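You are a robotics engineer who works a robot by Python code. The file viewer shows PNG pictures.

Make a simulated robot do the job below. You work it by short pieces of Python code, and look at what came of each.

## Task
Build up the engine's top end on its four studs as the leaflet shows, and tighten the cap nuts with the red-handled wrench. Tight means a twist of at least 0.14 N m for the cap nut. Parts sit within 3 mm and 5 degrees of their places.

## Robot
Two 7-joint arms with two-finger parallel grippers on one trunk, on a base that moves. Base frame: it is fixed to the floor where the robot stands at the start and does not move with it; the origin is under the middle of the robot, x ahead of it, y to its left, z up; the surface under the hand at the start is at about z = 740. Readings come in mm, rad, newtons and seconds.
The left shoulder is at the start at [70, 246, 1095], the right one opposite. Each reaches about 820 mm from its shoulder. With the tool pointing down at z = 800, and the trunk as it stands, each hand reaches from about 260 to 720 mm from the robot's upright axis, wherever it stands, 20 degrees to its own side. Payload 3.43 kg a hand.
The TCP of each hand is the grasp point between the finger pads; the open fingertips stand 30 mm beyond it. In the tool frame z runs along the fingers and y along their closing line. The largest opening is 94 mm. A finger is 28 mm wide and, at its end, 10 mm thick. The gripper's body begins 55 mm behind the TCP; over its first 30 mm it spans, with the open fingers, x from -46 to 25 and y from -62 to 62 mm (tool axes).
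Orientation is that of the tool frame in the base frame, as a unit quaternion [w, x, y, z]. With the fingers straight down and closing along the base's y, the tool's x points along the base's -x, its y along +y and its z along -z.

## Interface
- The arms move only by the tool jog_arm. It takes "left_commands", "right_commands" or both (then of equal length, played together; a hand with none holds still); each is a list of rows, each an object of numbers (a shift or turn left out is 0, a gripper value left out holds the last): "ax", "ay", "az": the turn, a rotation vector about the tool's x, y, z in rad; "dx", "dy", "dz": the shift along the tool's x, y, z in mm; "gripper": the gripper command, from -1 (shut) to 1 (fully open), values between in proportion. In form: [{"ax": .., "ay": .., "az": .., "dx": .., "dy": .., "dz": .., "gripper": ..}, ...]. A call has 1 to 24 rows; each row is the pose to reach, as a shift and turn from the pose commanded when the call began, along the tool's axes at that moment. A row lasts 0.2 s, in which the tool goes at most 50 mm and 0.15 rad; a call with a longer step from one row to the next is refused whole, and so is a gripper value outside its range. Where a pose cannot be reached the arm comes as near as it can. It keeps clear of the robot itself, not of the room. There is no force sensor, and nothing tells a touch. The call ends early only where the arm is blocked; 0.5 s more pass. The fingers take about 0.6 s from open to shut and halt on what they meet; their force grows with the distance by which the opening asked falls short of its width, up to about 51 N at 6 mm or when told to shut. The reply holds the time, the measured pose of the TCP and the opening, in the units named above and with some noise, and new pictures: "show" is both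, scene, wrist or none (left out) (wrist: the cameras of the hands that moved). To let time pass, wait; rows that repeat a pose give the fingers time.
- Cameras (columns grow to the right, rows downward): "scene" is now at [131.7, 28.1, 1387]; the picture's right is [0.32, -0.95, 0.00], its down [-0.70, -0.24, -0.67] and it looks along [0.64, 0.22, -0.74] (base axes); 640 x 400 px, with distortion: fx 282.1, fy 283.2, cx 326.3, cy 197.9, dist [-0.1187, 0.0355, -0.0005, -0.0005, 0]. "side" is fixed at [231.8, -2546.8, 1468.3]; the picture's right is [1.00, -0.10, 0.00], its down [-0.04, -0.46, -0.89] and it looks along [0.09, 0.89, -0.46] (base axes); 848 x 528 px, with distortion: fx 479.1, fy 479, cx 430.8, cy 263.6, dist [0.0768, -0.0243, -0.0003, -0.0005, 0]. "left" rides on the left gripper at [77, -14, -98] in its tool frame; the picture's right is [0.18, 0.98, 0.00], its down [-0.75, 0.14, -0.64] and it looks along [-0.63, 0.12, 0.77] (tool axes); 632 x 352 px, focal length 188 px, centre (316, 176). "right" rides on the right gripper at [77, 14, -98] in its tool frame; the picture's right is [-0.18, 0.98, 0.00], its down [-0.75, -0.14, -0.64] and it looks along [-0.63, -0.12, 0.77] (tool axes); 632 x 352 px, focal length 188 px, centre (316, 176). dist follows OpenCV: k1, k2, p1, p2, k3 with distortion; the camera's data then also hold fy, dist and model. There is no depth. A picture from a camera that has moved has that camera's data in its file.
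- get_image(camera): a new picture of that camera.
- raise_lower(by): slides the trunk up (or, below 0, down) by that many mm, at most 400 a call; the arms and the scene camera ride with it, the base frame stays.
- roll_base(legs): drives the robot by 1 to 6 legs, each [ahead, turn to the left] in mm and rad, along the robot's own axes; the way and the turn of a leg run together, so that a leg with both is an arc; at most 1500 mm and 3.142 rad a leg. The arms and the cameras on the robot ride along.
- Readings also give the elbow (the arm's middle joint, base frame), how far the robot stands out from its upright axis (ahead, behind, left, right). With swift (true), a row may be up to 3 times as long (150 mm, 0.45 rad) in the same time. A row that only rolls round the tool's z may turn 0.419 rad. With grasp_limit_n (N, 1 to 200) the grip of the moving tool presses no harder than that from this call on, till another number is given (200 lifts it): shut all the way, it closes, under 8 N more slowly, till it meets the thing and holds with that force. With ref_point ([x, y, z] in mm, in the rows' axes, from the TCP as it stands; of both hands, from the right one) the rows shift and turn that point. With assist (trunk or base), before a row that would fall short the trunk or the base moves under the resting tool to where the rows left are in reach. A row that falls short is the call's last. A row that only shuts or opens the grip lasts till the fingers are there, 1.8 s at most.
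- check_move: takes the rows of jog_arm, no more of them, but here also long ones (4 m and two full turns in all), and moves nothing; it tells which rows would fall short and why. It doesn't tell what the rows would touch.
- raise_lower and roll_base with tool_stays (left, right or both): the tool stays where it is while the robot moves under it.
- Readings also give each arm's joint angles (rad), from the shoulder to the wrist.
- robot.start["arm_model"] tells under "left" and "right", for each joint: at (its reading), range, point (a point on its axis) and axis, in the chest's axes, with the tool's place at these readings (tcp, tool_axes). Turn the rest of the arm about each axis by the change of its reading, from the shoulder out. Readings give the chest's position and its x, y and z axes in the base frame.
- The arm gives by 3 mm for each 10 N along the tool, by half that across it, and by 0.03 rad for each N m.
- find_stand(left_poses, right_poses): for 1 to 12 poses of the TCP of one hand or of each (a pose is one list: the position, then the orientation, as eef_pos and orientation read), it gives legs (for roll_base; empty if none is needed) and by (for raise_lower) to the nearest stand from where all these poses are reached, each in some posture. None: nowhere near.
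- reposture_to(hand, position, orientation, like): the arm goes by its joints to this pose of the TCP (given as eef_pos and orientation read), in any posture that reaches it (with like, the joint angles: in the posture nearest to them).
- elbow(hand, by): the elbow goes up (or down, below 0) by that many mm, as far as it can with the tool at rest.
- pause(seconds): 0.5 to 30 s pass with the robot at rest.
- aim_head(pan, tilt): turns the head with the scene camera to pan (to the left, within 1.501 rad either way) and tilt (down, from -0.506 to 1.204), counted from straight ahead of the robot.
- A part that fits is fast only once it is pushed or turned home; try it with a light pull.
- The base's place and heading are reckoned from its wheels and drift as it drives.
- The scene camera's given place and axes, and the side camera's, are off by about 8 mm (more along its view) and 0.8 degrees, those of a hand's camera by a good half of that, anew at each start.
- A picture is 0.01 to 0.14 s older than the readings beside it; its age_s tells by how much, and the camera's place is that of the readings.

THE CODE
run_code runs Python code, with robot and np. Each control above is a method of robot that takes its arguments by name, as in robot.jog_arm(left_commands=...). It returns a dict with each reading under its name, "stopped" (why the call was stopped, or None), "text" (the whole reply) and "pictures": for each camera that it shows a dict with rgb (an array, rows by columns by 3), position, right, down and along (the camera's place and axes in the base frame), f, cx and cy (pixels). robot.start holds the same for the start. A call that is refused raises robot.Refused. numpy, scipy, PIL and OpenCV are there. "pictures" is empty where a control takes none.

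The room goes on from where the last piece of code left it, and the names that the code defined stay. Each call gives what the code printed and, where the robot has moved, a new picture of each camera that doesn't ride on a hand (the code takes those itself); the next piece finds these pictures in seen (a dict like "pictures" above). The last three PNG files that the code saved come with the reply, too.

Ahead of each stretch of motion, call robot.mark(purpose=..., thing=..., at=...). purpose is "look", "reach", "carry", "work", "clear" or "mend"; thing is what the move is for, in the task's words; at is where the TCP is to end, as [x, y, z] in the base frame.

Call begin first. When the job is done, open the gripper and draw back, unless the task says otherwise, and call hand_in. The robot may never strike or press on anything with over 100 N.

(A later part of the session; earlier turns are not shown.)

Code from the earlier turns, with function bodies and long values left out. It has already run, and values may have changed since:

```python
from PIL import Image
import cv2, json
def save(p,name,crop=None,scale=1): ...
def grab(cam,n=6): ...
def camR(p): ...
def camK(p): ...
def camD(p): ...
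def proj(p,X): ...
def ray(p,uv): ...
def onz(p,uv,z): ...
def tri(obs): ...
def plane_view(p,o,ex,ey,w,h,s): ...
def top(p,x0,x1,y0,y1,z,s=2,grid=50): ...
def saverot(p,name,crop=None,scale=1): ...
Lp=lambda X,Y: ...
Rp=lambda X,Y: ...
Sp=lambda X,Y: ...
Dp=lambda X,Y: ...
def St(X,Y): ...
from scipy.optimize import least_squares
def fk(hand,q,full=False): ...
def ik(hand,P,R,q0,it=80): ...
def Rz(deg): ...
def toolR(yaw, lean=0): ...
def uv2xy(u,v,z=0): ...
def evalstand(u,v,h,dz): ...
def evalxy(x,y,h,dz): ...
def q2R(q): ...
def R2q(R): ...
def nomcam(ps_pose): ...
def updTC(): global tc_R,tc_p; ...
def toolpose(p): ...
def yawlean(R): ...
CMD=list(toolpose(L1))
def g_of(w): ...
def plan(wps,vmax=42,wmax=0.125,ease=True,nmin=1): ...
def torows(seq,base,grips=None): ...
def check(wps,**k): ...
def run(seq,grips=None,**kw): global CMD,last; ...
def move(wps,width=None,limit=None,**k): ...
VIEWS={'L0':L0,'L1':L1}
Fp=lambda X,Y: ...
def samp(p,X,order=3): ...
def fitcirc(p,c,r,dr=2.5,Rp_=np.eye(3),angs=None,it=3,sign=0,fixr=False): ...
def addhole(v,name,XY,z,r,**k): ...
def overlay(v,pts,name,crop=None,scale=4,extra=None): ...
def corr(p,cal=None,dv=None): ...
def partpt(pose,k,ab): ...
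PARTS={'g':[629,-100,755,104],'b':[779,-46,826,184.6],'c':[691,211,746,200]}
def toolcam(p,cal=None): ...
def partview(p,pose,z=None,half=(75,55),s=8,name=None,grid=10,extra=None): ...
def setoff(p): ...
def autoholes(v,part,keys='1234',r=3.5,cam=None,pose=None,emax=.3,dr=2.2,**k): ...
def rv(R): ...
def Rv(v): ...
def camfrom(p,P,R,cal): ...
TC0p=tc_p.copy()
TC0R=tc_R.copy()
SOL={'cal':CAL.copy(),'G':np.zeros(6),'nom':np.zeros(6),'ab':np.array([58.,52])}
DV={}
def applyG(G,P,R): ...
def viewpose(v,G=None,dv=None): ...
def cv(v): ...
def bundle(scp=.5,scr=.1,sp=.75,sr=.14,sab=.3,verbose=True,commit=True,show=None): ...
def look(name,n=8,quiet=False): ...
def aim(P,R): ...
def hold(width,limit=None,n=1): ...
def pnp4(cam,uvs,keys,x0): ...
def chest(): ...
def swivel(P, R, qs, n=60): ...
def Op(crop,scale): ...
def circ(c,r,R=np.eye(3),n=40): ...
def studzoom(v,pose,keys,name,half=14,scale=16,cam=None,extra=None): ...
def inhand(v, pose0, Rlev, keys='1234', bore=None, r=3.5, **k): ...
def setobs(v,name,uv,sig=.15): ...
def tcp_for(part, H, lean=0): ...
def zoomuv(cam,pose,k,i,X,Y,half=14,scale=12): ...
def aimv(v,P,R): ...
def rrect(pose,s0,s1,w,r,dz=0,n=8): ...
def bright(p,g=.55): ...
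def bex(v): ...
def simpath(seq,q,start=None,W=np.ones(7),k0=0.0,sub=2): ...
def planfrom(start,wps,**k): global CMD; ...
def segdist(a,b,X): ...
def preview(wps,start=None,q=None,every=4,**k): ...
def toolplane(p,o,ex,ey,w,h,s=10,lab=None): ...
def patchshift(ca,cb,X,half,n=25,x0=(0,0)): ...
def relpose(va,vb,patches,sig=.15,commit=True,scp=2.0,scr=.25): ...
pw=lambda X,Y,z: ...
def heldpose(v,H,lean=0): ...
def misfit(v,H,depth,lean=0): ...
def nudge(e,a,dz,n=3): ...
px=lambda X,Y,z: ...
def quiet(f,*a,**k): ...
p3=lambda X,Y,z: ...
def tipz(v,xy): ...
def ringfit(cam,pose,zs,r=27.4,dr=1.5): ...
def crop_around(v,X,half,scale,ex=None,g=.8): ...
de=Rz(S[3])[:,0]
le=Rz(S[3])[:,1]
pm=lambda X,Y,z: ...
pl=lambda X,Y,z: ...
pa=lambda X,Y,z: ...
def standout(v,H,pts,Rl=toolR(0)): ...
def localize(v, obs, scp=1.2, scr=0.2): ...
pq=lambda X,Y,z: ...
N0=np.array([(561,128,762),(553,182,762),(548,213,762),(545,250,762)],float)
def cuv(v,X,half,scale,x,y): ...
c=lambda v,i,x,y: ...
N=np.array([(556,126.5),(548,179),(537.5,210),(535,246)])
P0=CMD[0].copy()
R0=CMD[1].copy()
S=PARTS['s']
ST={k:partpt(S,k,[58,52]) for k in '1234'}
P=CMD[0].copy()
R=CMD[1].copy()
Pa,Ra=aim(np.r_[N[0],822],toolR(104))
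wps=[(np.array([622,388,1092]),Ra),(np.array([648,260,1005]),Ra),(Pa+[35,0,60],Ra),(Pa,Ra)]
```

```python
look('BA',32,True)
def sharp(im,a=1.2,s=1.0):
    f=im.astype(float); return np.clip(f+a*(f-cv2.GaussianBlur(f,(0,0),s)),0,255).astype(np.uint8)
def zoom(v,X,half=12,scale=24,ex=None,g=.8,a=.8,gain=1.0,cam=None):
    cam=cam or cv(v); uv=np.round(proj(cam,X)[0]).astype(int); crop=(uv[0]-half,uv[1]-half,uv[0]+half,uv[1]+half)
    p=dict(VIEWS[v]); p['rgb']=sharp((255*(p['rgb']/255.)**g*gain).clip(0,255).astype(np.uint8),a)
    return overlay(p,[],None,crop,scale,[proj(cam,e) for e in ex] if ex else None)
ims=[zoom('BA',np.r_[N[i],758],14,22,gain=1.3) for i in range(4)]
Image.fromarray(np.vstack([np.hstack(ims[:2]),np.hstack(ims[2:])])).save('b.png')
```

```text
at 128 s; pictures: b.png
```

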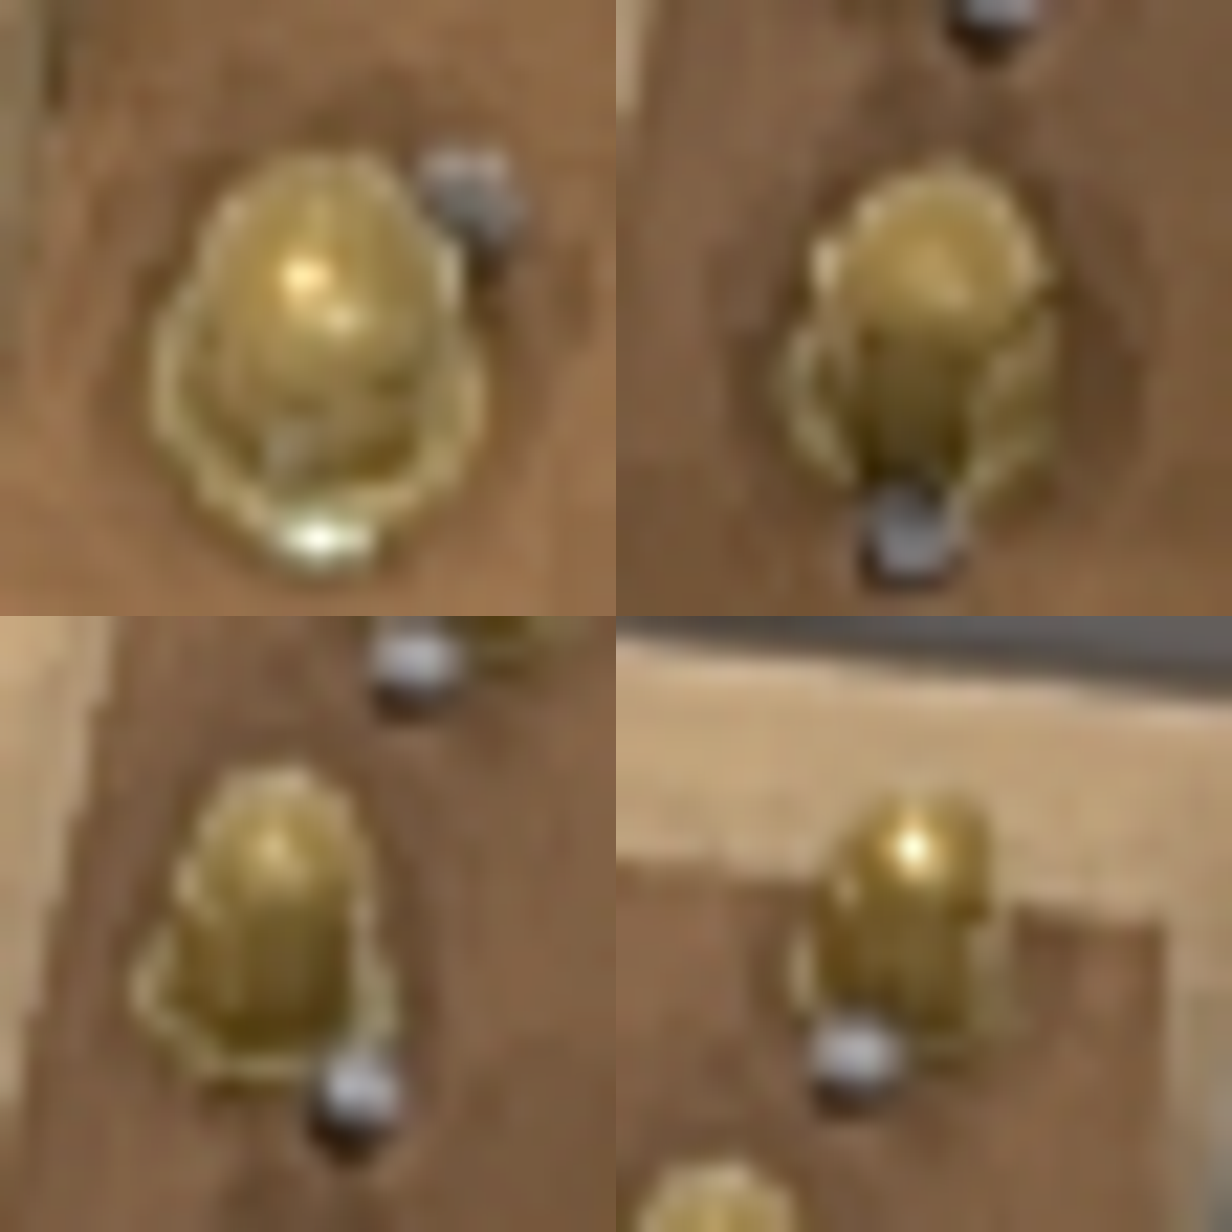

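```python
zb=lambda i,x,y:(cv('BA'),cuv('BA',np.r_[N[i],758],14,22,x,y))
B=[]
for i,(o,rest) in enumerate([((470,198),[c('Q',0,175,175),c('Z7',0,208,482),c('J',0,168,700)]),((912,535),[c('Q',1,340,148),c('Z7',1,437,455)]),((352,1098),[c('Q',2,645,135),c('Z7',2,773,437),c('J',2,730,768)]),((855,1060),[c('Q',2,866,137)])]):
    X,r=tri([zb(i,*o)]+rest); print(i,X,r); B.append(X)
    print('   on z755',onz(*zb(i,*o),755))
cam=cv('BA')
for i,(x,y) in enumerate([(318,400),(920,390),(265,985),(905,985)]):
    for z in (753,754): print(i,z,onz(*zb(i,x,y),z))
# table height here from board's foot corners
print(onz(cam,[Fp(679,537),Fp(763,549)],740), onz(cam,[Fp(678,527),Fp(767,540),Fp(726,302),Fp(784,308)],752))
Image.fromarray(np.hstack([zoom('BA',np.r_[N[0],750],32,10),zoom('Q',np.r_[N[0],750],32,10)])).save('b.png')
```

```text
0 [559.23 135.64 754.71] [array([0.8, 0.9]), array([-0.1, -1. ]), array([0.5, 0.1]), array([ 0.3, -0.1])]
   on z755 [[560.27 135.01 755.  ]]
1 [550.87 169.34 754.59] [array([0.5, 1.2]), array([ 0.5, -0.8]), array([0.3, 0.2])]
   on z755 [[551.94 167.88 755.  ]]
2 [542.11 203.21 754.92] [array([0.8, 1.2]), array([ 0.4, -1. ]), array([0.5, 0.3]), array([-0.1,  0.2])]
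   on z755 [[543.56 201.74 755.  ]]
3 [536.03 232.81 758.2 ] [array([-0.2,  0.6]), array([ 0.6, -0.2])]
   on z755 [[535.28 235.25 755.  ]]
0 753 [[557.63 125.03 753.  ]]
0 754 [[557.77 124.6  754.  ]]
1 753 [[548.89 177.56 753.  ]]
1 754 [[549.08 176.81 754.  ]]
2 753 [[535.96 209.47 753.  ]]
2 754 [[536.24 208.52 754.  ]]
3 753 [[535.2  245.01 753.  ]]
3 754 [[535.48 243.85 754.  ]]
[[548.08 111.09 740.  ]
 [581.81 120.99 740.  ]] [[548.19 110.77 752.  ]
 [582.01 120.5  752.  ]
 [513.8  249.08 752.  ]
 [547.88 258.27 752.  ]]
at 128 s; pictures: b.png
```

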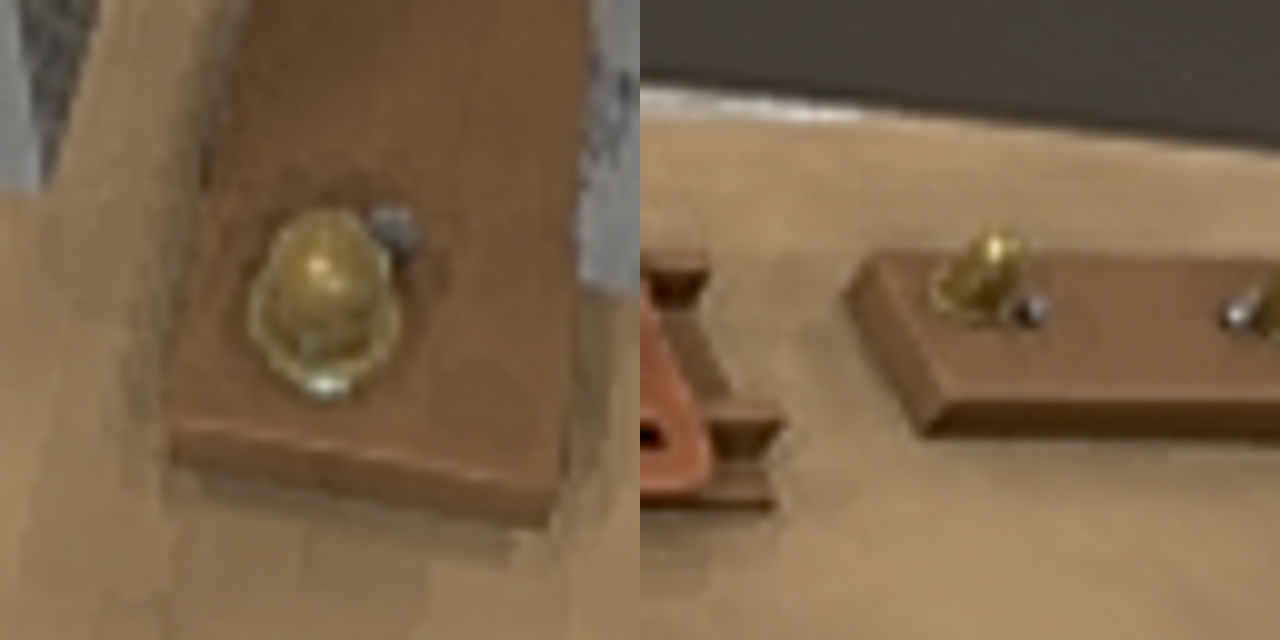

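```python
def nutmodel(c,ang,h1=2,h2=11,H=17,af=10,rf=7.2,bead=None):
    c=np.array(c,float); r=af/np.sqrt(3); t=np.radians(ang+30+60*np.arange(7)); hx=np.stack([r*np.cos(t),r*np.sin(t),0*t],1)
    ex=[circ(c+[0,0,1],rf),c+hx+[0,0,h1],c+hx+[0,0,h2]]+[np.array([c+p+[0,0,h1],c+p+[0,0,h2]]) for p in hx[:6]]+[np.array([c+[0,0,H-.3],c+[0,0,H]])]
    if bead is not None: ex.append(circ(c+Rz(bead)@[10.2,0,3],2.2))
    return ex
NC=np.array([(557.63,125.03,752),(548.89,177.56,752),(535.96,209.47,752),(535.2,245.0,752)]); BH=[75.2,-72.5,-45.5,-89.5]
r1=[zoom('BA',NC[i]+[0,0,7],12,14,gain=1.4,a=1.5) for i in range(4)]
r2=[zoom('BA',NC[i]+[0,0,7],12,14,nutmodel(NC[i],BH[i],bead=BH[i]),gain=1.4,a=1.5) for i in range(4)]
r3=[zoom('BA',NC[i]+[0,0,7],12,14,nutmodel(NC[i],BH[i]+30,bead=BH[i]),gain=1.4,a=1.5) for i in range(4)]
Image.fromarray(np.vstack([np.hstack(r) for r in (r1,r2,r3)])).save('b.png')
```

```text
at 128 s; pictures: b.png
```

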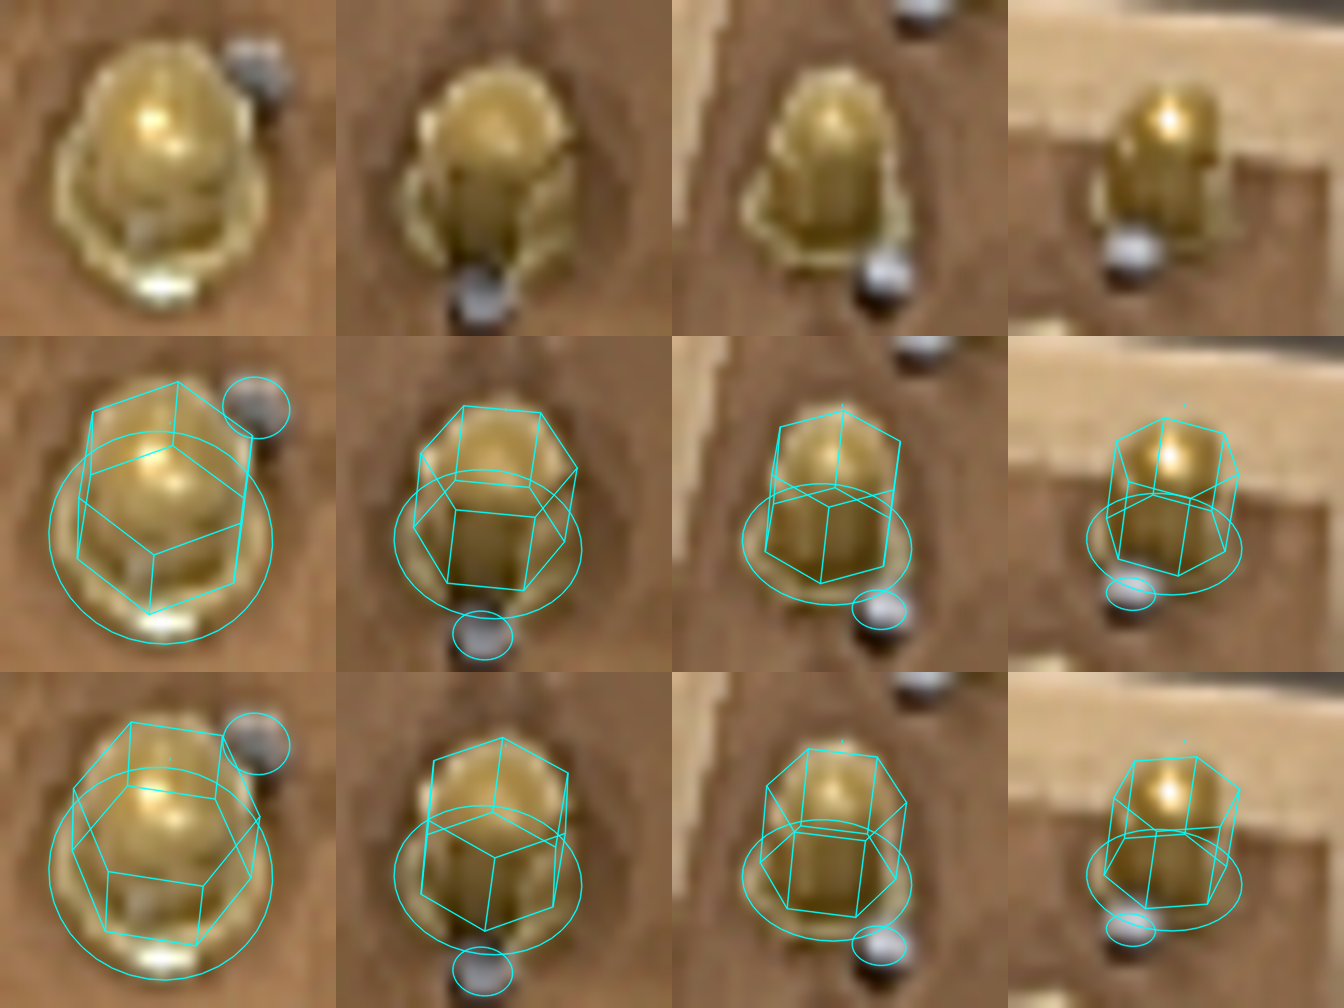

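```python
p=VIEWS['BA']; print(toolpose(p)[0],viewpose('BA')[0],VIEWS['BA']['cmd'][0])
FY=-0.45
def tcp_over(c,yaw,z,off=(0,FY)):
    R=toolR(yaw); return np.r_[(np.array(c[:2])-(R@np.r_[off,0])[:2]),z],R
Pg,Rg=aim(*tcp_over(NC[0],105,786.8))
move([(Pg+[0,0,10],Rg),(Pg,Rg)],width=26,vmax=16)
look('BB',24); saverot(VIEWS['BB'],'a.png',None,2.2)
Image.fromarray(np.hstack([zoom('BB',NC[0]+[0,0,7],26,12,gain=1.4),zoom('BB',NC[0]+[0,0,7],26,12,nutmodel(NC[0],BH[0],bead=BH[0]),gain=1.4)])).save('b.png')
```

```text
[555.88 129.17 822.91] [556.  126.5 822. ] [554.79 126.98 822.35]
BB t 129.7 TCP [558.   125.88 786.71] yaw/lean/roll [104.66   0.05   0.02] | meas-cmd [ 1.98  0.53 -0.45] [ 0.01  0.06 -0.35] | read-cam [-1.2   1.22  0.39] w 26.0
   q [1.656, 1.237, 0.737, 2.353, 0.67, 1.223, -0.089] elbow [531.5, 406.9, 1158.8] chest [201.4, -30.1, 1172.8] base [202.7, -30.2, -0.3]
at 130 s; pictures: scene, side, a.png, b.png
```

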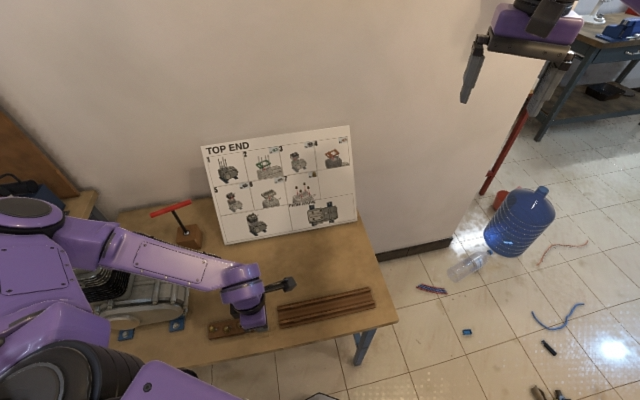

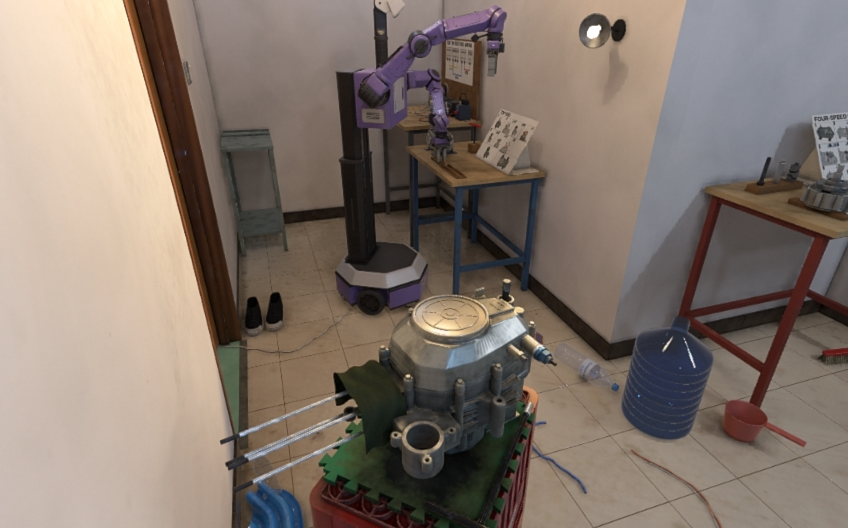

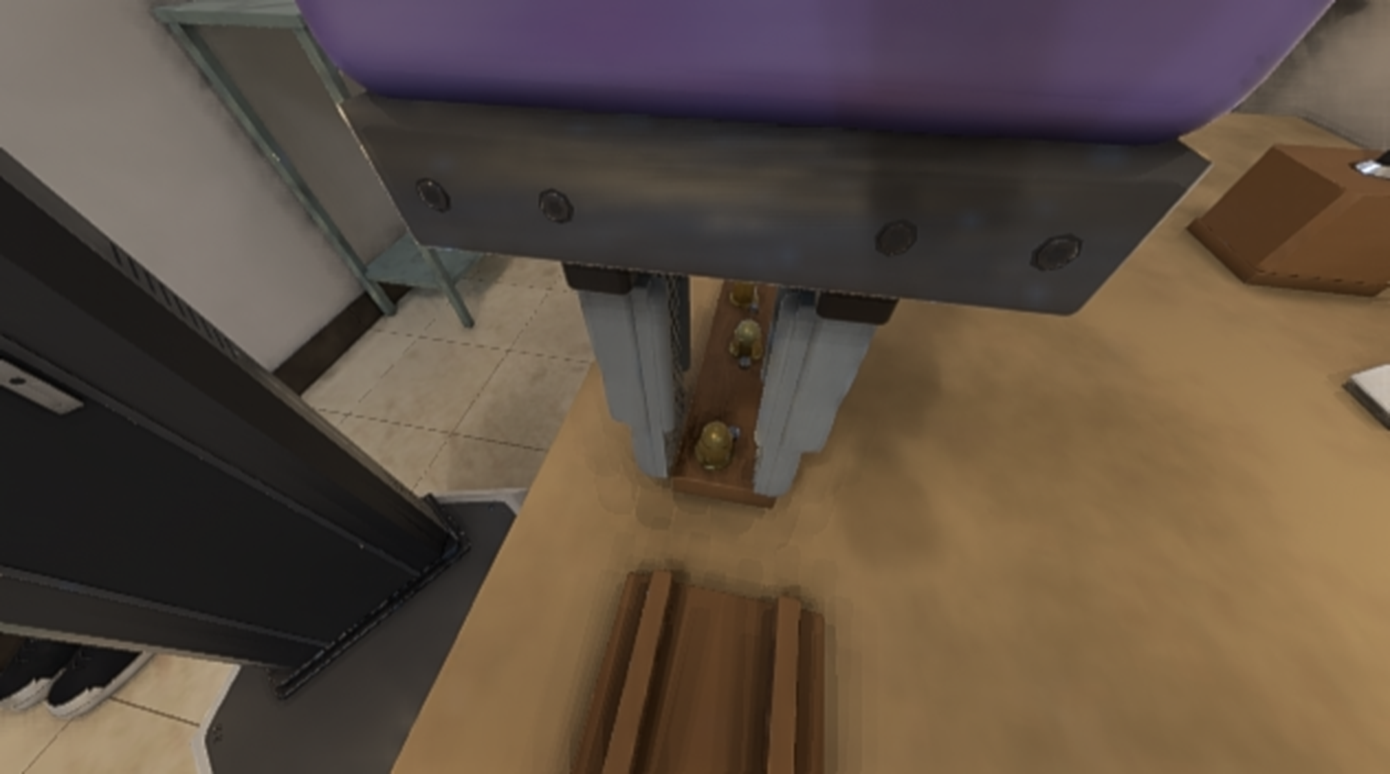

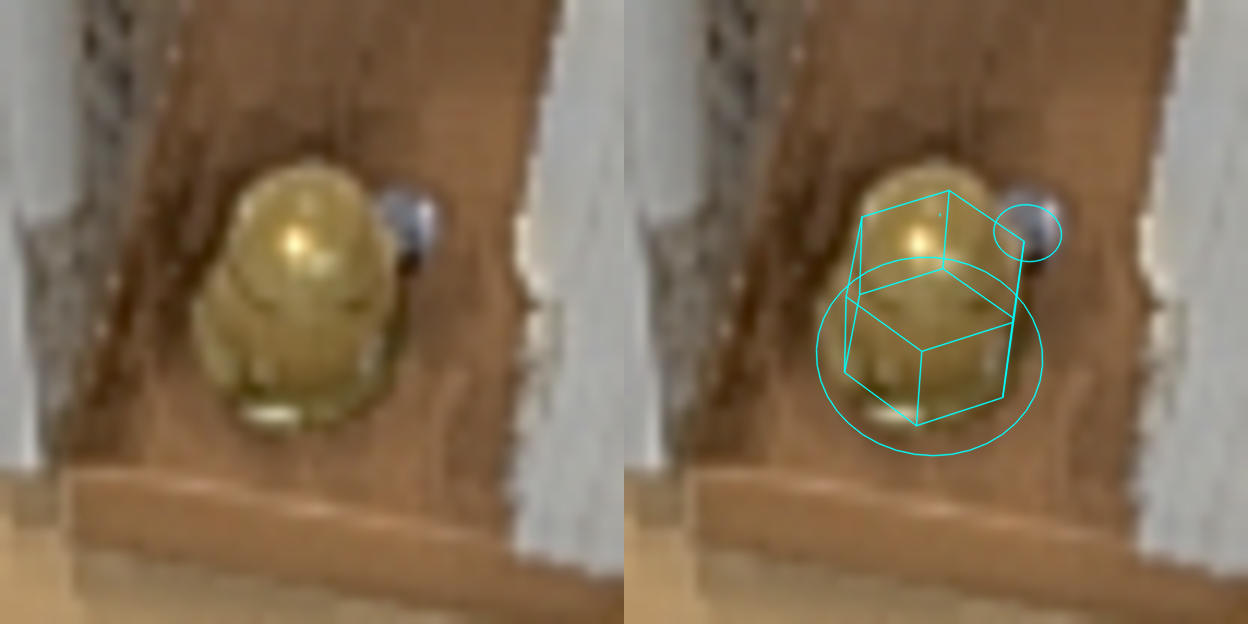

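```python
bc=np.array([[548.19,110.77],[582.01,120.5],[547.88,258.27],[513.8,249.08]])
def board(z1=752,z0=740,d=(0,0)):
    b=bc+d; top=np.c_[b,np.full(4,z1)]; bot=np.c_[b,np.full(4,z0)]
    return [np.vstack([top,top[:1]]),np.vstack([bot,bot[:1]])]
ims=[np.vstack([zoom(v,X,22,9),zoom(v,X,22,9,board())]) for v,X in [('BB',np.r_[570,115,748]),('O',np.r_[540,245,748]),('AR',np.r_[575,125,748]),('Q',np.r_[570,120,748])]]
Image.fromarray(np.hstack(ims)).save('b.png')
print(DV.get('O'),DV.get('Q'),DV.get('AR'))
```

```text
[-0.03 -0.31 -0.2   0.1  -0.03 -0.12] [-0.6  -0.73  0.52 -0.    0.11 -0.02] None
at 130 s; pictures: b.png
```

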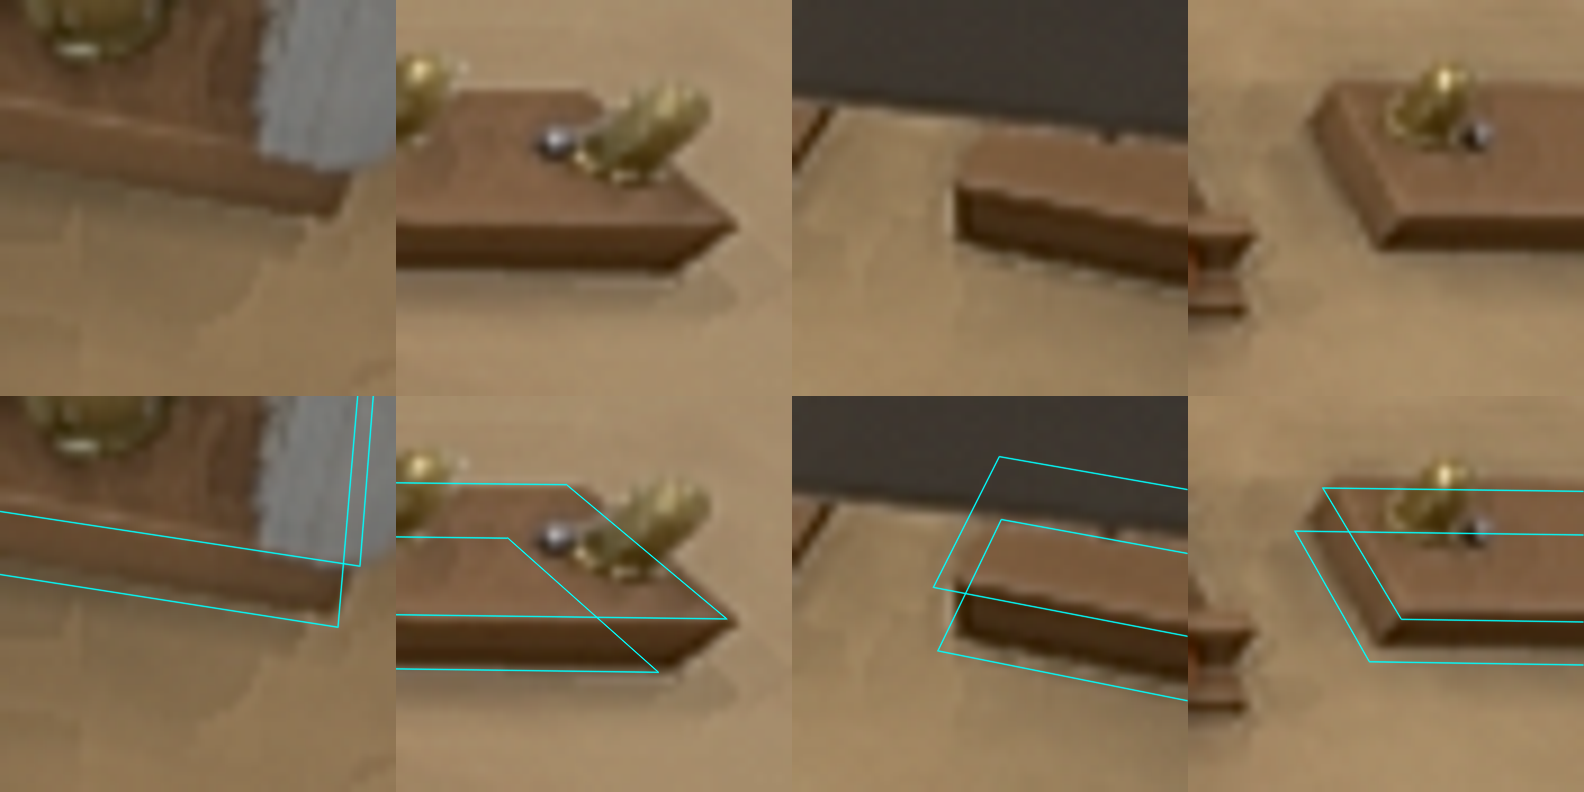

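```python
o={}
def add(v,X,h,s,name,x,y): o.setdefault(name,[]).append((v,cuv(v,X,h,s,x,y)))
add('BB',np.r_[570,115,748],22,9,'c1b',333,217)
add('AR',np.r_[575,125,748],22,9,'c1b',957,238); add('AR',np.r_[575,125,748],22,9,'c1t',955,185)
add('Q',np.r_[570,120,748],22,9,'c1b',1380,248); add('Q',np.r_[570,120,748],22,9,'c1t',1406,216); add('Q',np.r_[570,120,748],22,9,'c0t',1337,85)
add('O',np.r_[540,245,748],22,9,'c2t',738,227); add('O',np.r_[540,245,748],22,9,'c2b',676,271); add('O',np.r_[540,245,748],22,9,'c3t',585,90)
add('BA',np.r_[N[0],750],32,10,'c1b',549,530); add('BA',np.r_[N[0],750],32,10,'c1t',559,481); add('BA',np.r_[N[0],750],32,10,'c0t',170,418); add('BA',np.r_[N[0],750],32,10,'c0b',171,464)
add('BA',np.r_[N[3],758],22,8,'c3t',1112,154); add('BA',np.r_[N[3],758],22,8,'c2t',1321,177)
add('BB',NC[0]+[0,0,7],26,12,'c0t',72,465); add('BB',NC[0]+[0,0,7],26,12,'c0b',73,529); add('BB',NC[0]+[0,0,7],26,12,'b0',408,228)
for i,xy in enumerate([(470,198),(912,535),(352,1098),(855,1060)]): add('BA',np.r_[N[i],758],14,22,'b%d'%i,*xy)
for v,i,k,x,y in [('Q',0,0,175,175),('Z7',0,0,208,482),('J',0,0,168,700),('Q',1,1,340,148),('Z7',1,1,437,455),('Q',2,2,645,135),('Z7',2,2,773,437),('J',2,2,730,768),('Q',2,3,866,137)]: add(v,N0[i],14,11,'b%d'%k,x,y)
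add('O',np.r_[540,245,748],22,9,'b3',556,143)
o['b1'].append(('BB',Fp(744,361)))
vs=['BA','BB','AR','Q','O','Z7','J']; D0={v:DV.get(v,np.zeros(6)).copy() for v in vs}
def unpack(x):
    cx,cy,h,L,W,z0,zb=x[:7]; pts={}
    for k,(a,b) in enumerate([(-1,1),(-1,-1),(1,-1),(1,1)]):
        p=np.array([cx,cy,0])+Rz(h)@[a*L/2,b*W/2,0]; pts['c%db'%k]=p+[0,0,z0]; pts['c%dt'%k]=p+[0,0,z0+10]
    for i in range(4): pts['b%d'%i]=np.r_[x[7+2*i:9+2*i],zb]
    return pts,{v:x[15+6*j:21+6*j] for j,v in enumerate(vs)}
def prior(v,d,d0,scp=1.2,scr=.2):
    p=VIEWS[v]; nom=SOL['nom']; P,R=viewpose(v,None,d)
    return np.concatenate([(d-d0)[:3]/scp,(d-d0)[3:]/scr,(p['reading'][0]-P)/.9,rv(p['reading'][1]@R.T)/.15,(p['position']-P-R@(TC0p+nom[:3]))/.9,rv(camR(p).T@Rv(nom[3:])@TC0R@R.T)/.15])
def res(x):
    pts,dv=unpack(x); cams={v:camfrom(VIEWS[v],*viewpose(v,None,dv[v]),SOL['cal']) for v in vs}
    r=[(proj(cams[v],pts[k])[0]-uv)/.3 for k in o for v,uv in o[k]]
    return np.concatenate(r+[prior(v,dv[v],D0[v]) for v in vs])
x0=np.r_[548,185,104,142,35,741,754.5,np.array(B)[:,:2].ravel(),np.concatenate([D0[v]+1e-3 for v in vs])]
s=least_squares(res,x0,loss='soft_l1',f_scale=2); sd=np.sqrt(np.diag(np.linalg.inv(s.jac.T@s.jac)))
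print(s.x[:7],sd[:7]); pts,dv=unpack(s.x); print(dv); print([pts['b%d'%i] for i in range(4)]); print(np.abs(s.fun[:2*sum(len(a) for a in o.values())]).max()*.3)
```

```text
[547.07 187.23 103.94 143.2   34.85 742.24 755.55] [0.42 0.49 0.14 0.63 0.21 0.52 0.5 ]
{'BA': array([-0.55,  1.33,  1.87, -0.02,  0.05, -0.09]), 'BB': array([ 0.01,  1.3 ,  0.26, -0.03,  0.03, -0.19]), 'AR': array([ 1.84, -0.41,  0.11, -0.07, -0.04,  0.03]), 'Q': array([ 0.76, -0.46,  0.24,  0.01,  0.11, -0.11]), 'O': array([-0.59,  0.17, -0.04,  0.24, -0.03, -0.07]), 'Z7': array([-0.08, -0.16,  3.77, -0.07, -0.19,  0.22]), 'J': array([ 0.06,  0.03, -0.81,  0.09, -0.29,  0.33])}
[array([559.94, 136.59, 755.55]), array([551.07, 170.43, 755.55]), array([542.64, 204.21, 755.55]), array([534.48, 237.53, 755.55])]
0.7114748346797058
at 130 s; pictures: none, as the robot has not moved
```

```python
for v in ('BA','BB'): DV[v]=dv[v].copy()
ZB=752.2
NC=np.array([np.r_[onz(*zb(i,x,y),ZB+1.2)[0][:2],ZB] for i,(x,y) in enumerate([(318,400),(920,390),(265,985),(905,985)])]) if False else NC
camA=cv('BA'); camB=cv('BB')
# flange centres from the stored pixel picks (pixels were picked with the old pose, so recompute with it)
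DV['BA']=np.zeros(6); uvs=[zb(i,x,y)[1] for i,(x,y) in enumerate([(318,400),(920,390),(265,985),(905,985)])]; DV['BA']=dv['BA'].copy()
NC=np.array([np.r_[onz(camA,u,ZB+1.2)[0][:2],ZB] for u in uvs]); print(NC)
BD=np.array([pts['b%d'%i] for i in range(4)]); d_=BD[:,:2]-NC[:,:2]; BH=np.degrees(np.arctan2(d_[:,1],d_[:,0])); print(BH,np.linalg.norm(d_,axis=1))
P,R=viewpose('BB'); print('nut in tool',R.T@(NC[0]-P))
r1=[zoom('BB',NC[i]+[0,0,7],14,20,gain=1.4,a=1.2) for i in range(2)]
r2=[zoom('BB',NC[i]+[0,0,7],14,20,nutmodel(NC[i],BH[i],bead=BH[i],rf=6.9),gain=1.4,a=1.2) for i in range(2)]
Image.fromarray(np.vstack([np.hstack(r) for r in (r1,r2)])).save('b.png')
```

```text
[[556.81 126.95 752.2 ]
 [548.07 179.97 752.2 ]
 [535.08 212.19 752.2 ]
 [534.36 248.05 752.2 ]]
[ 72.02 -72.54 -46.52 -89.36] [10.13 10.01 11.   10.52]
nut in tool [-0.83  0.16 34.86]
at 130 s; pictures: b.png
```

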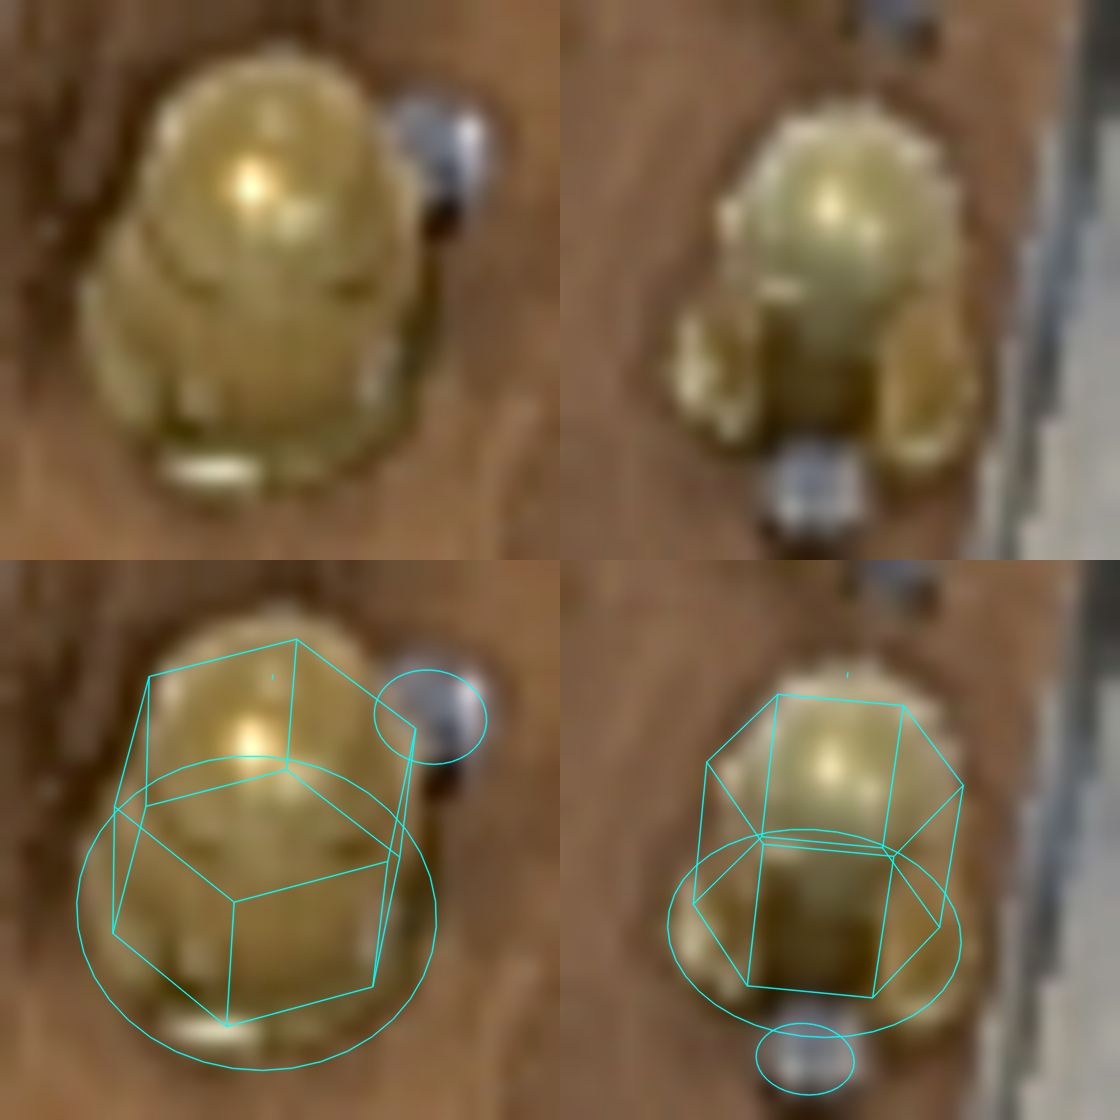

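```python
hold(0,limit=10)
look('BC',16); 
Image.fromarray(np.hstack([zoom('BC',NC[0]+[0,0,7],20,15,gain=1.4,cam=cv('BB')),zoom('BC',NC[0]+[0,0,7],20,15,nutmodel(NC[0],BH[0],bead=BH[0],rf=6.9,h2=12),gain=1.4,cam=cv('BB'))])).save('b.png')
```

```text
BC t 131.3 TCP [557.2 126.7 786.2] yaw/lean/roll [104.87   0.13   0.07] | meas-cmd [ 1.18  1.34 -0.95] [-0.09  0.09 -0.15] | read-cam [ 0.7 -1.5  0.7] w 9.6
   q [1.655, 1.236, 0.737, 2.349, 0.672, 1.22, -0.091] elbow [529.8, 406.0, 1160.7] chest [201.4, -30.1, 1172.8] base [202.7, -30.2, -0.3]
at 131 s; pictures: scene, side, b.png
```

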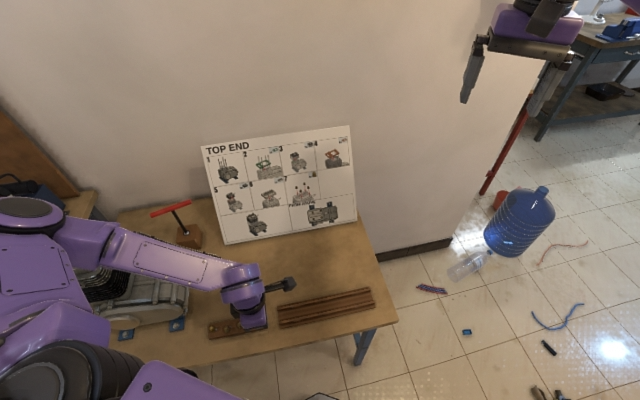

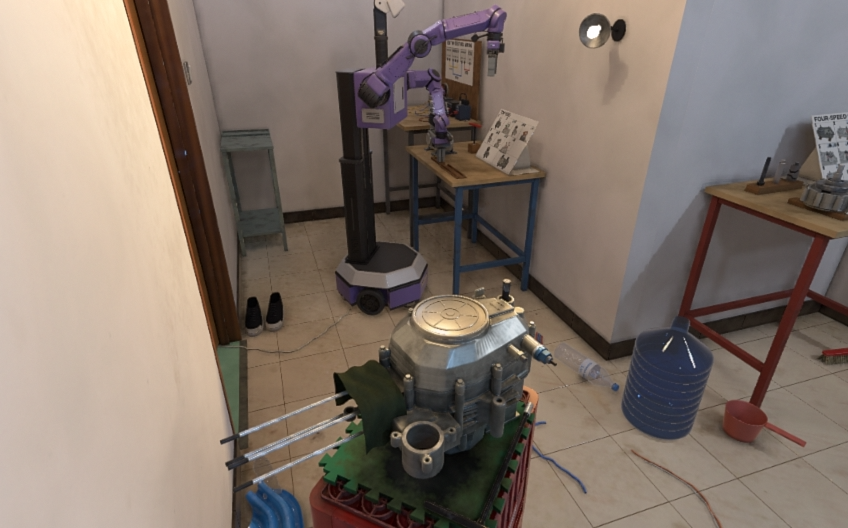

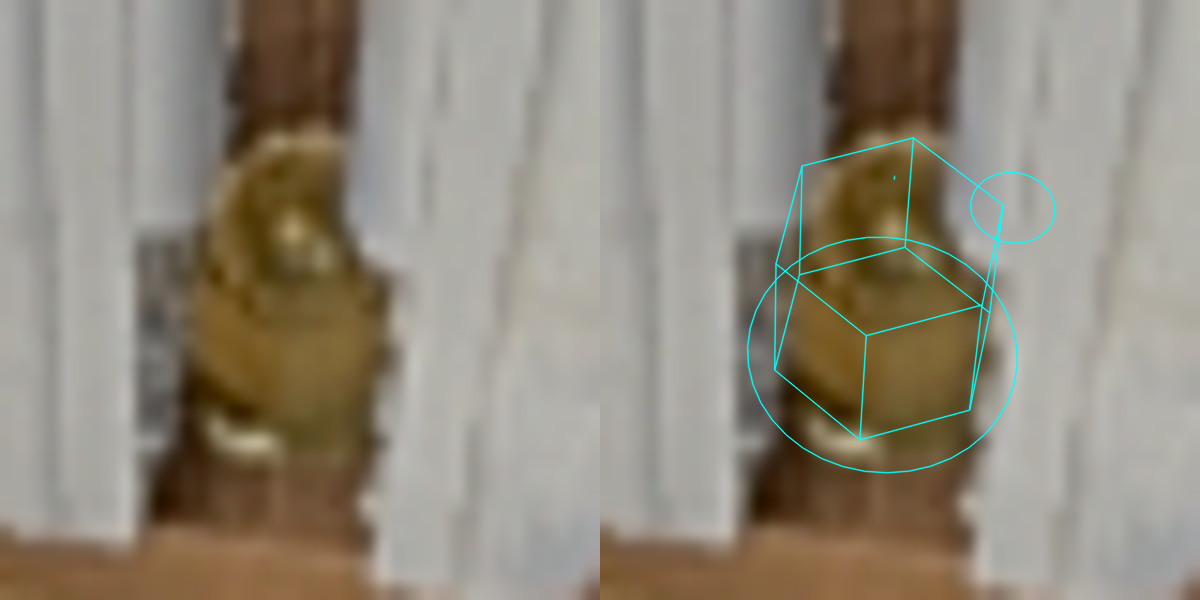

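```python
OFF=np.array([-1.4,FY,34.9])
def nut_tcp(k,yaw,zb,off=None):
    off=OFF if off is None else off; R=toolR(yaw); return np.r_[ST[k][:2],zb]-R@off,R
P0=CMD[0].copy(); R0=CMD[1].copy()
Pe,Re=aim(*nut_tcp('2',284,1054))
def carrywps(P0,y0,Pe,y1,Re):
    f=lambda t:toolR(y0+(y1-y0)*t)
    return [(P0+[0,0,30],CMD[1]),(P0+[30,0,95],f(.15)),(np.array([640,235,1000]),f(.45)),(np.array([622,345,1098]),f(.75)),(Pe+[0,0,10],f(.97)),(Pe,Re)]
wps=carrywps(P0,105,Pe,284,Re)
e,q=preview(wps,every=4,wmax=.14); print(check(wps))
```

```text
rows 25 min arm-axis to studs 116 min margin 0.05 max err 0.0 max dq 0.13
    3 [579. 125. 871.] [1.85 1.39 0.85 2.45 0.82 1.49 0.03] [ 497.  430. 1175.] 130
    7 [619. 163. 940.] [2.01 1.58 0.98 2.41 0.91 1.77 0.2 ] [ 453.  453. 1168.] 137
    11 [ 640.  240. 1005.] [2.1  1.8  1.16 2.32 0.82 2.15 0.24] [ 399.  468. 1143.] 144
    15 [ 632.  303. 1076.] [2.08 1.9  1.45 2.24 0.64 2.56 0.32] [ 372.  472. 1138.] 173
    19 [ 608.  372. 1098.] [1.87 2.05 1.73 2.17 0.58 2.66 0.54] [ 322.  474. 1146.] 203
    23 [ 563.  429. 1097.] [1.76 2.26 1.84 2.16 0.62 2.62 0.88] [ 258.  463. 1150.] 226
    24 [ 563.  429. 1089.] [1.78 2.27 1.81 2.17 0.63 2.59 0.96] [ 256.  462. 1146.] 221
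every row is in reach
at 131 s; pictures: scene, side
```

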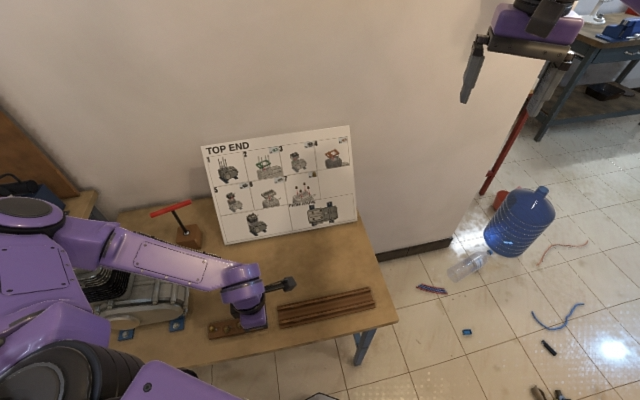

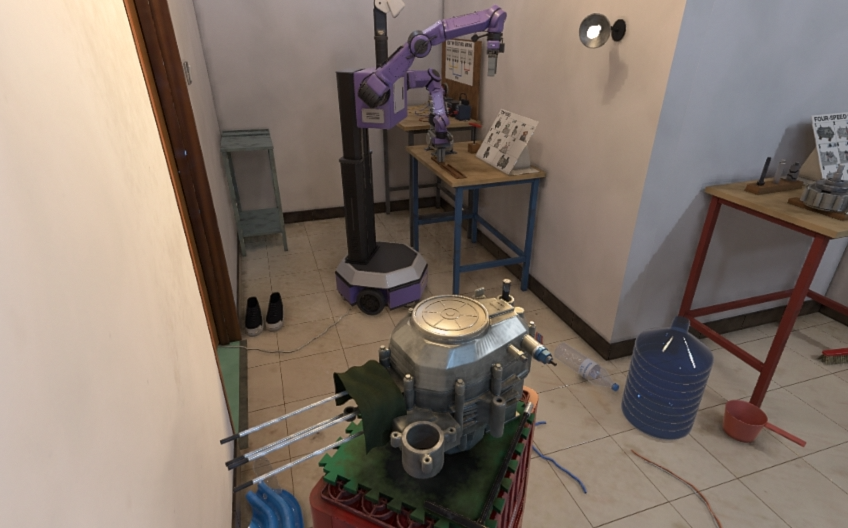

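```python
robot.mark(purpose='carry',thing='first cap nut',at=nut_tcp('2',284,1033)[0].tolist())
seq=plan(wps,wmax=.14); print(len(seq))
run(seq)
look('BD',16); saverot(VIEWS['BD'],'a.png',None,2.2)
studzoom('BD',S,'1234','b.png',16,11)
```

```text
25
BD t 137.4 TCP [ 564.38  428.79 1088.77] yaw/lean/roll [-76.08   0.29  -0.03] | meas-cmd [ 1.43 -0.41 -0.19] [ 0.33  0.15 -0.09] | read-cam [ 1.02 -0.39  0.13] w 9.5
   q [1.752, 2.269, 1.812, 2.168, 0.665, 2.546, 1.0] elbow [255.9, 462.3, 1150.5] chest [200.9, -29.4, 1175.3] base [202.7, -30.2, -0.3]
at 137 s; pictures: scene, side, a.png, b.png
```

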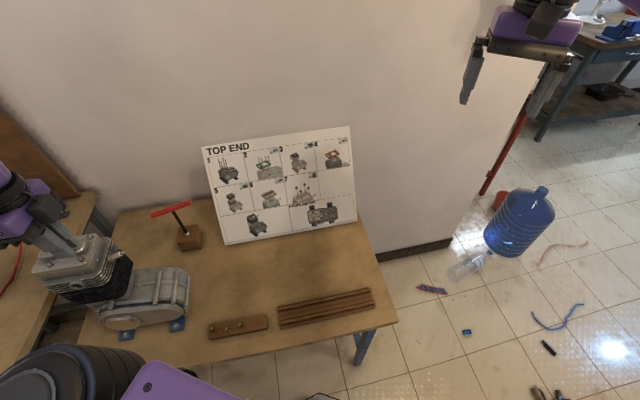

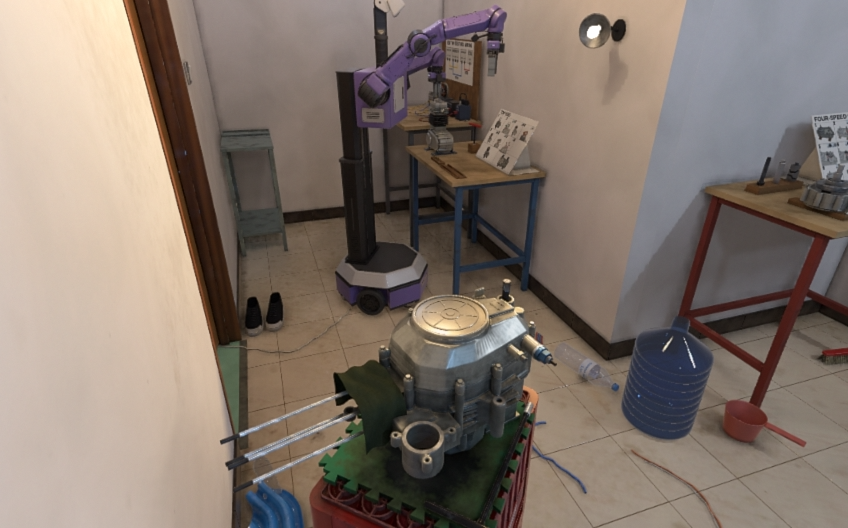

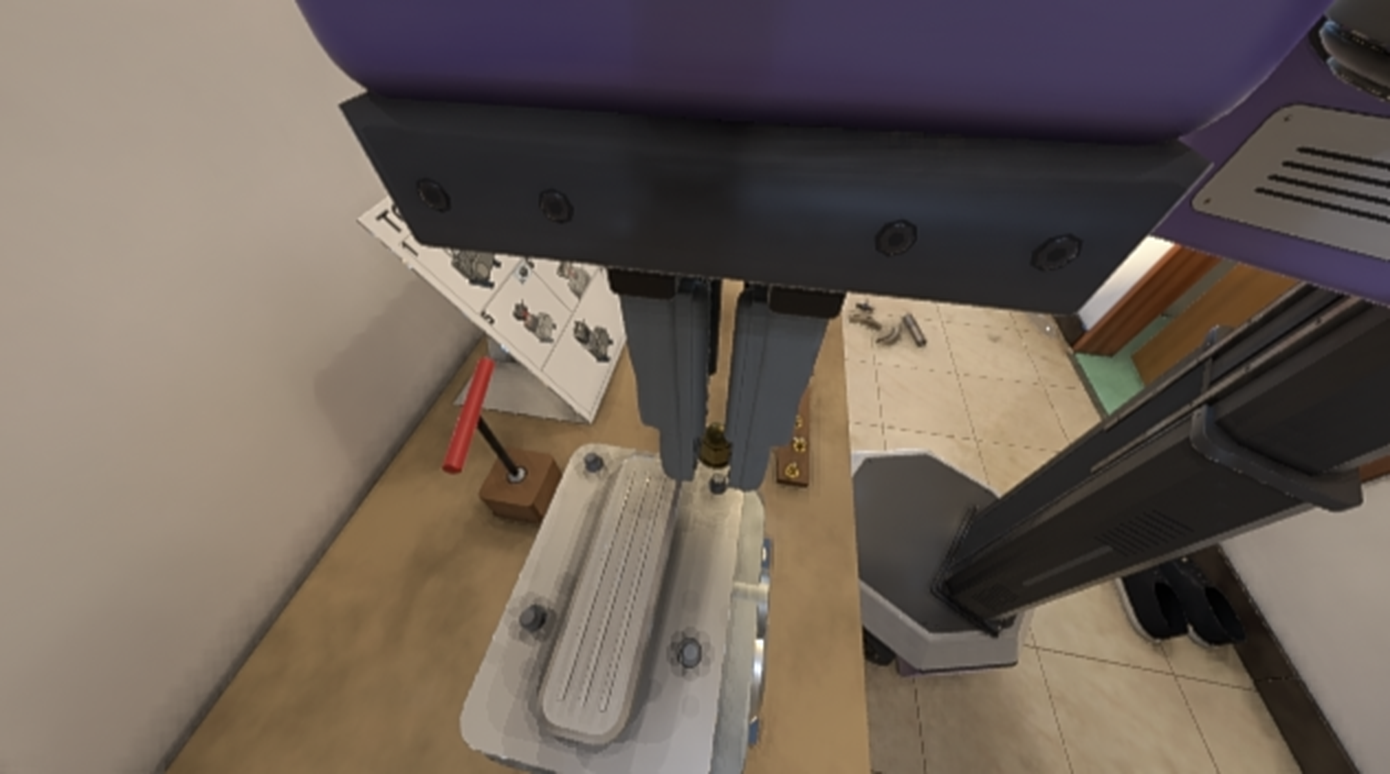

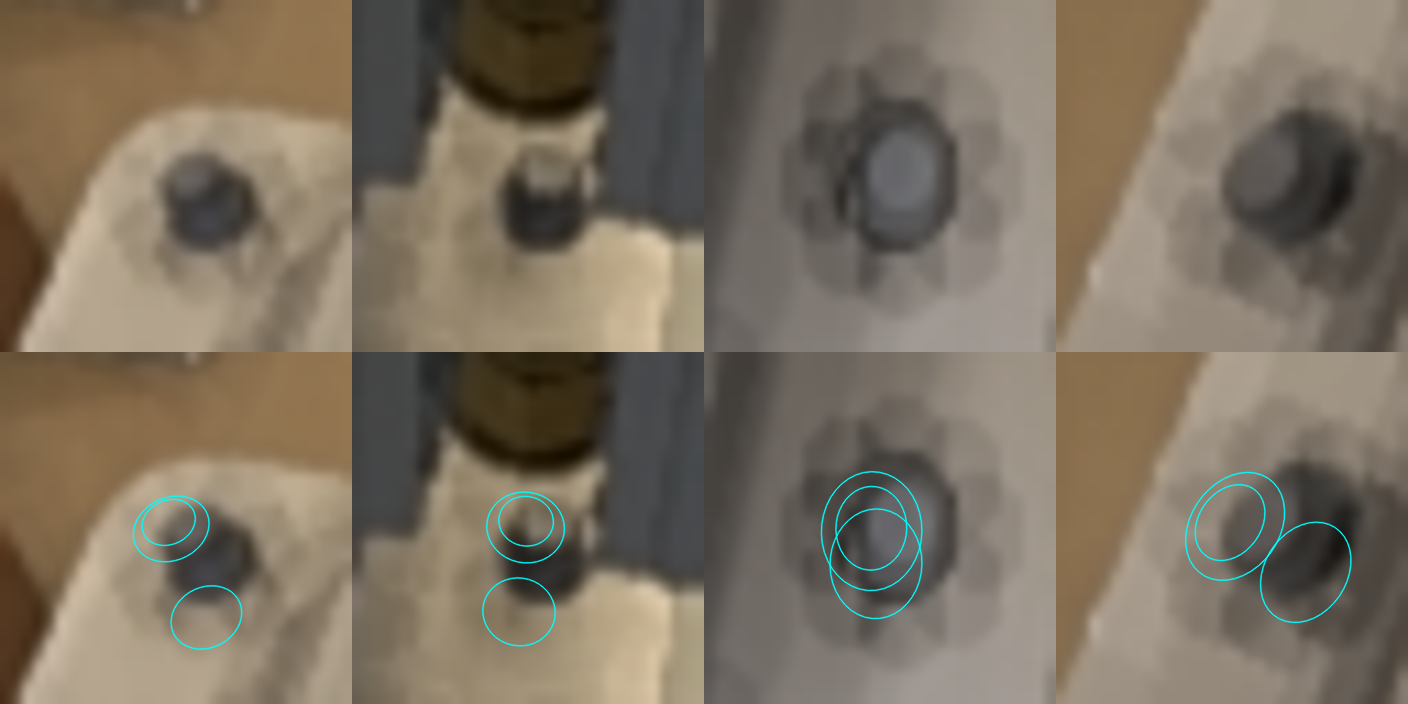

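```python
def studobs(v,picks,half=16,scale=11,sig=.25):
    cam=cv(v); return [(ST[k],np.array(cuv(v,ST[k],half,scale,*xy)),sig) for k,xy in picks.items()]
ob=studobs('BD',{'1':(192,176),'2':(552,170),'3':(902,171),'4':(1265,173)}); localize('BD',ob); OB={'BD':ob}
ob=studobs('AX',{'1':(180,170),'2':(527,172),'3':(881,173),'4':(1224,168)}); localize('AX',ob); OB['AX']=ob
def studrow(v,keys='1234',half=10,scale=16,gain=1.3,g=.8):
    a=[zoom(v,ST[k]-[0,0,2],half,scale,None,g=g,gain=gain) for k in keys]
    b=[zoom(v,ST[k]-[0,0,2],half,scale,[circ(ST[k],2.1),circ(ST[k]-[0,0,1],3),circ(ST[k]-[0,0,8],3.6)],g=g,gain=gain) for k in keys]
    return np.vstack([np.hstack(a),np.hstack(b)])
Image.fromarray(np.vstack([studrow('BD'),studrow('AX',gain=1.0)])).save('b.png')
print(de,le)
```

```text
BD dv [ 1.49  0.75  0.73  0.17 -0.1  -0.05] res px [[-0.1, 0.22], [0.31, -0.07], [-0.03, -0.27], [0.01, 0.2]]
AX dv [-0.24 -0.44  0.85 -0.03  0.02 -0.06] res px [[0.12, -0.03], [-0.08, -0.18], [0.36, 0.13], [-0.31, 0.19]]
[-0.24  0.97  0.  ] [-0.97 -0.24  0.  ]
at 137 s; pictures: b.png
```

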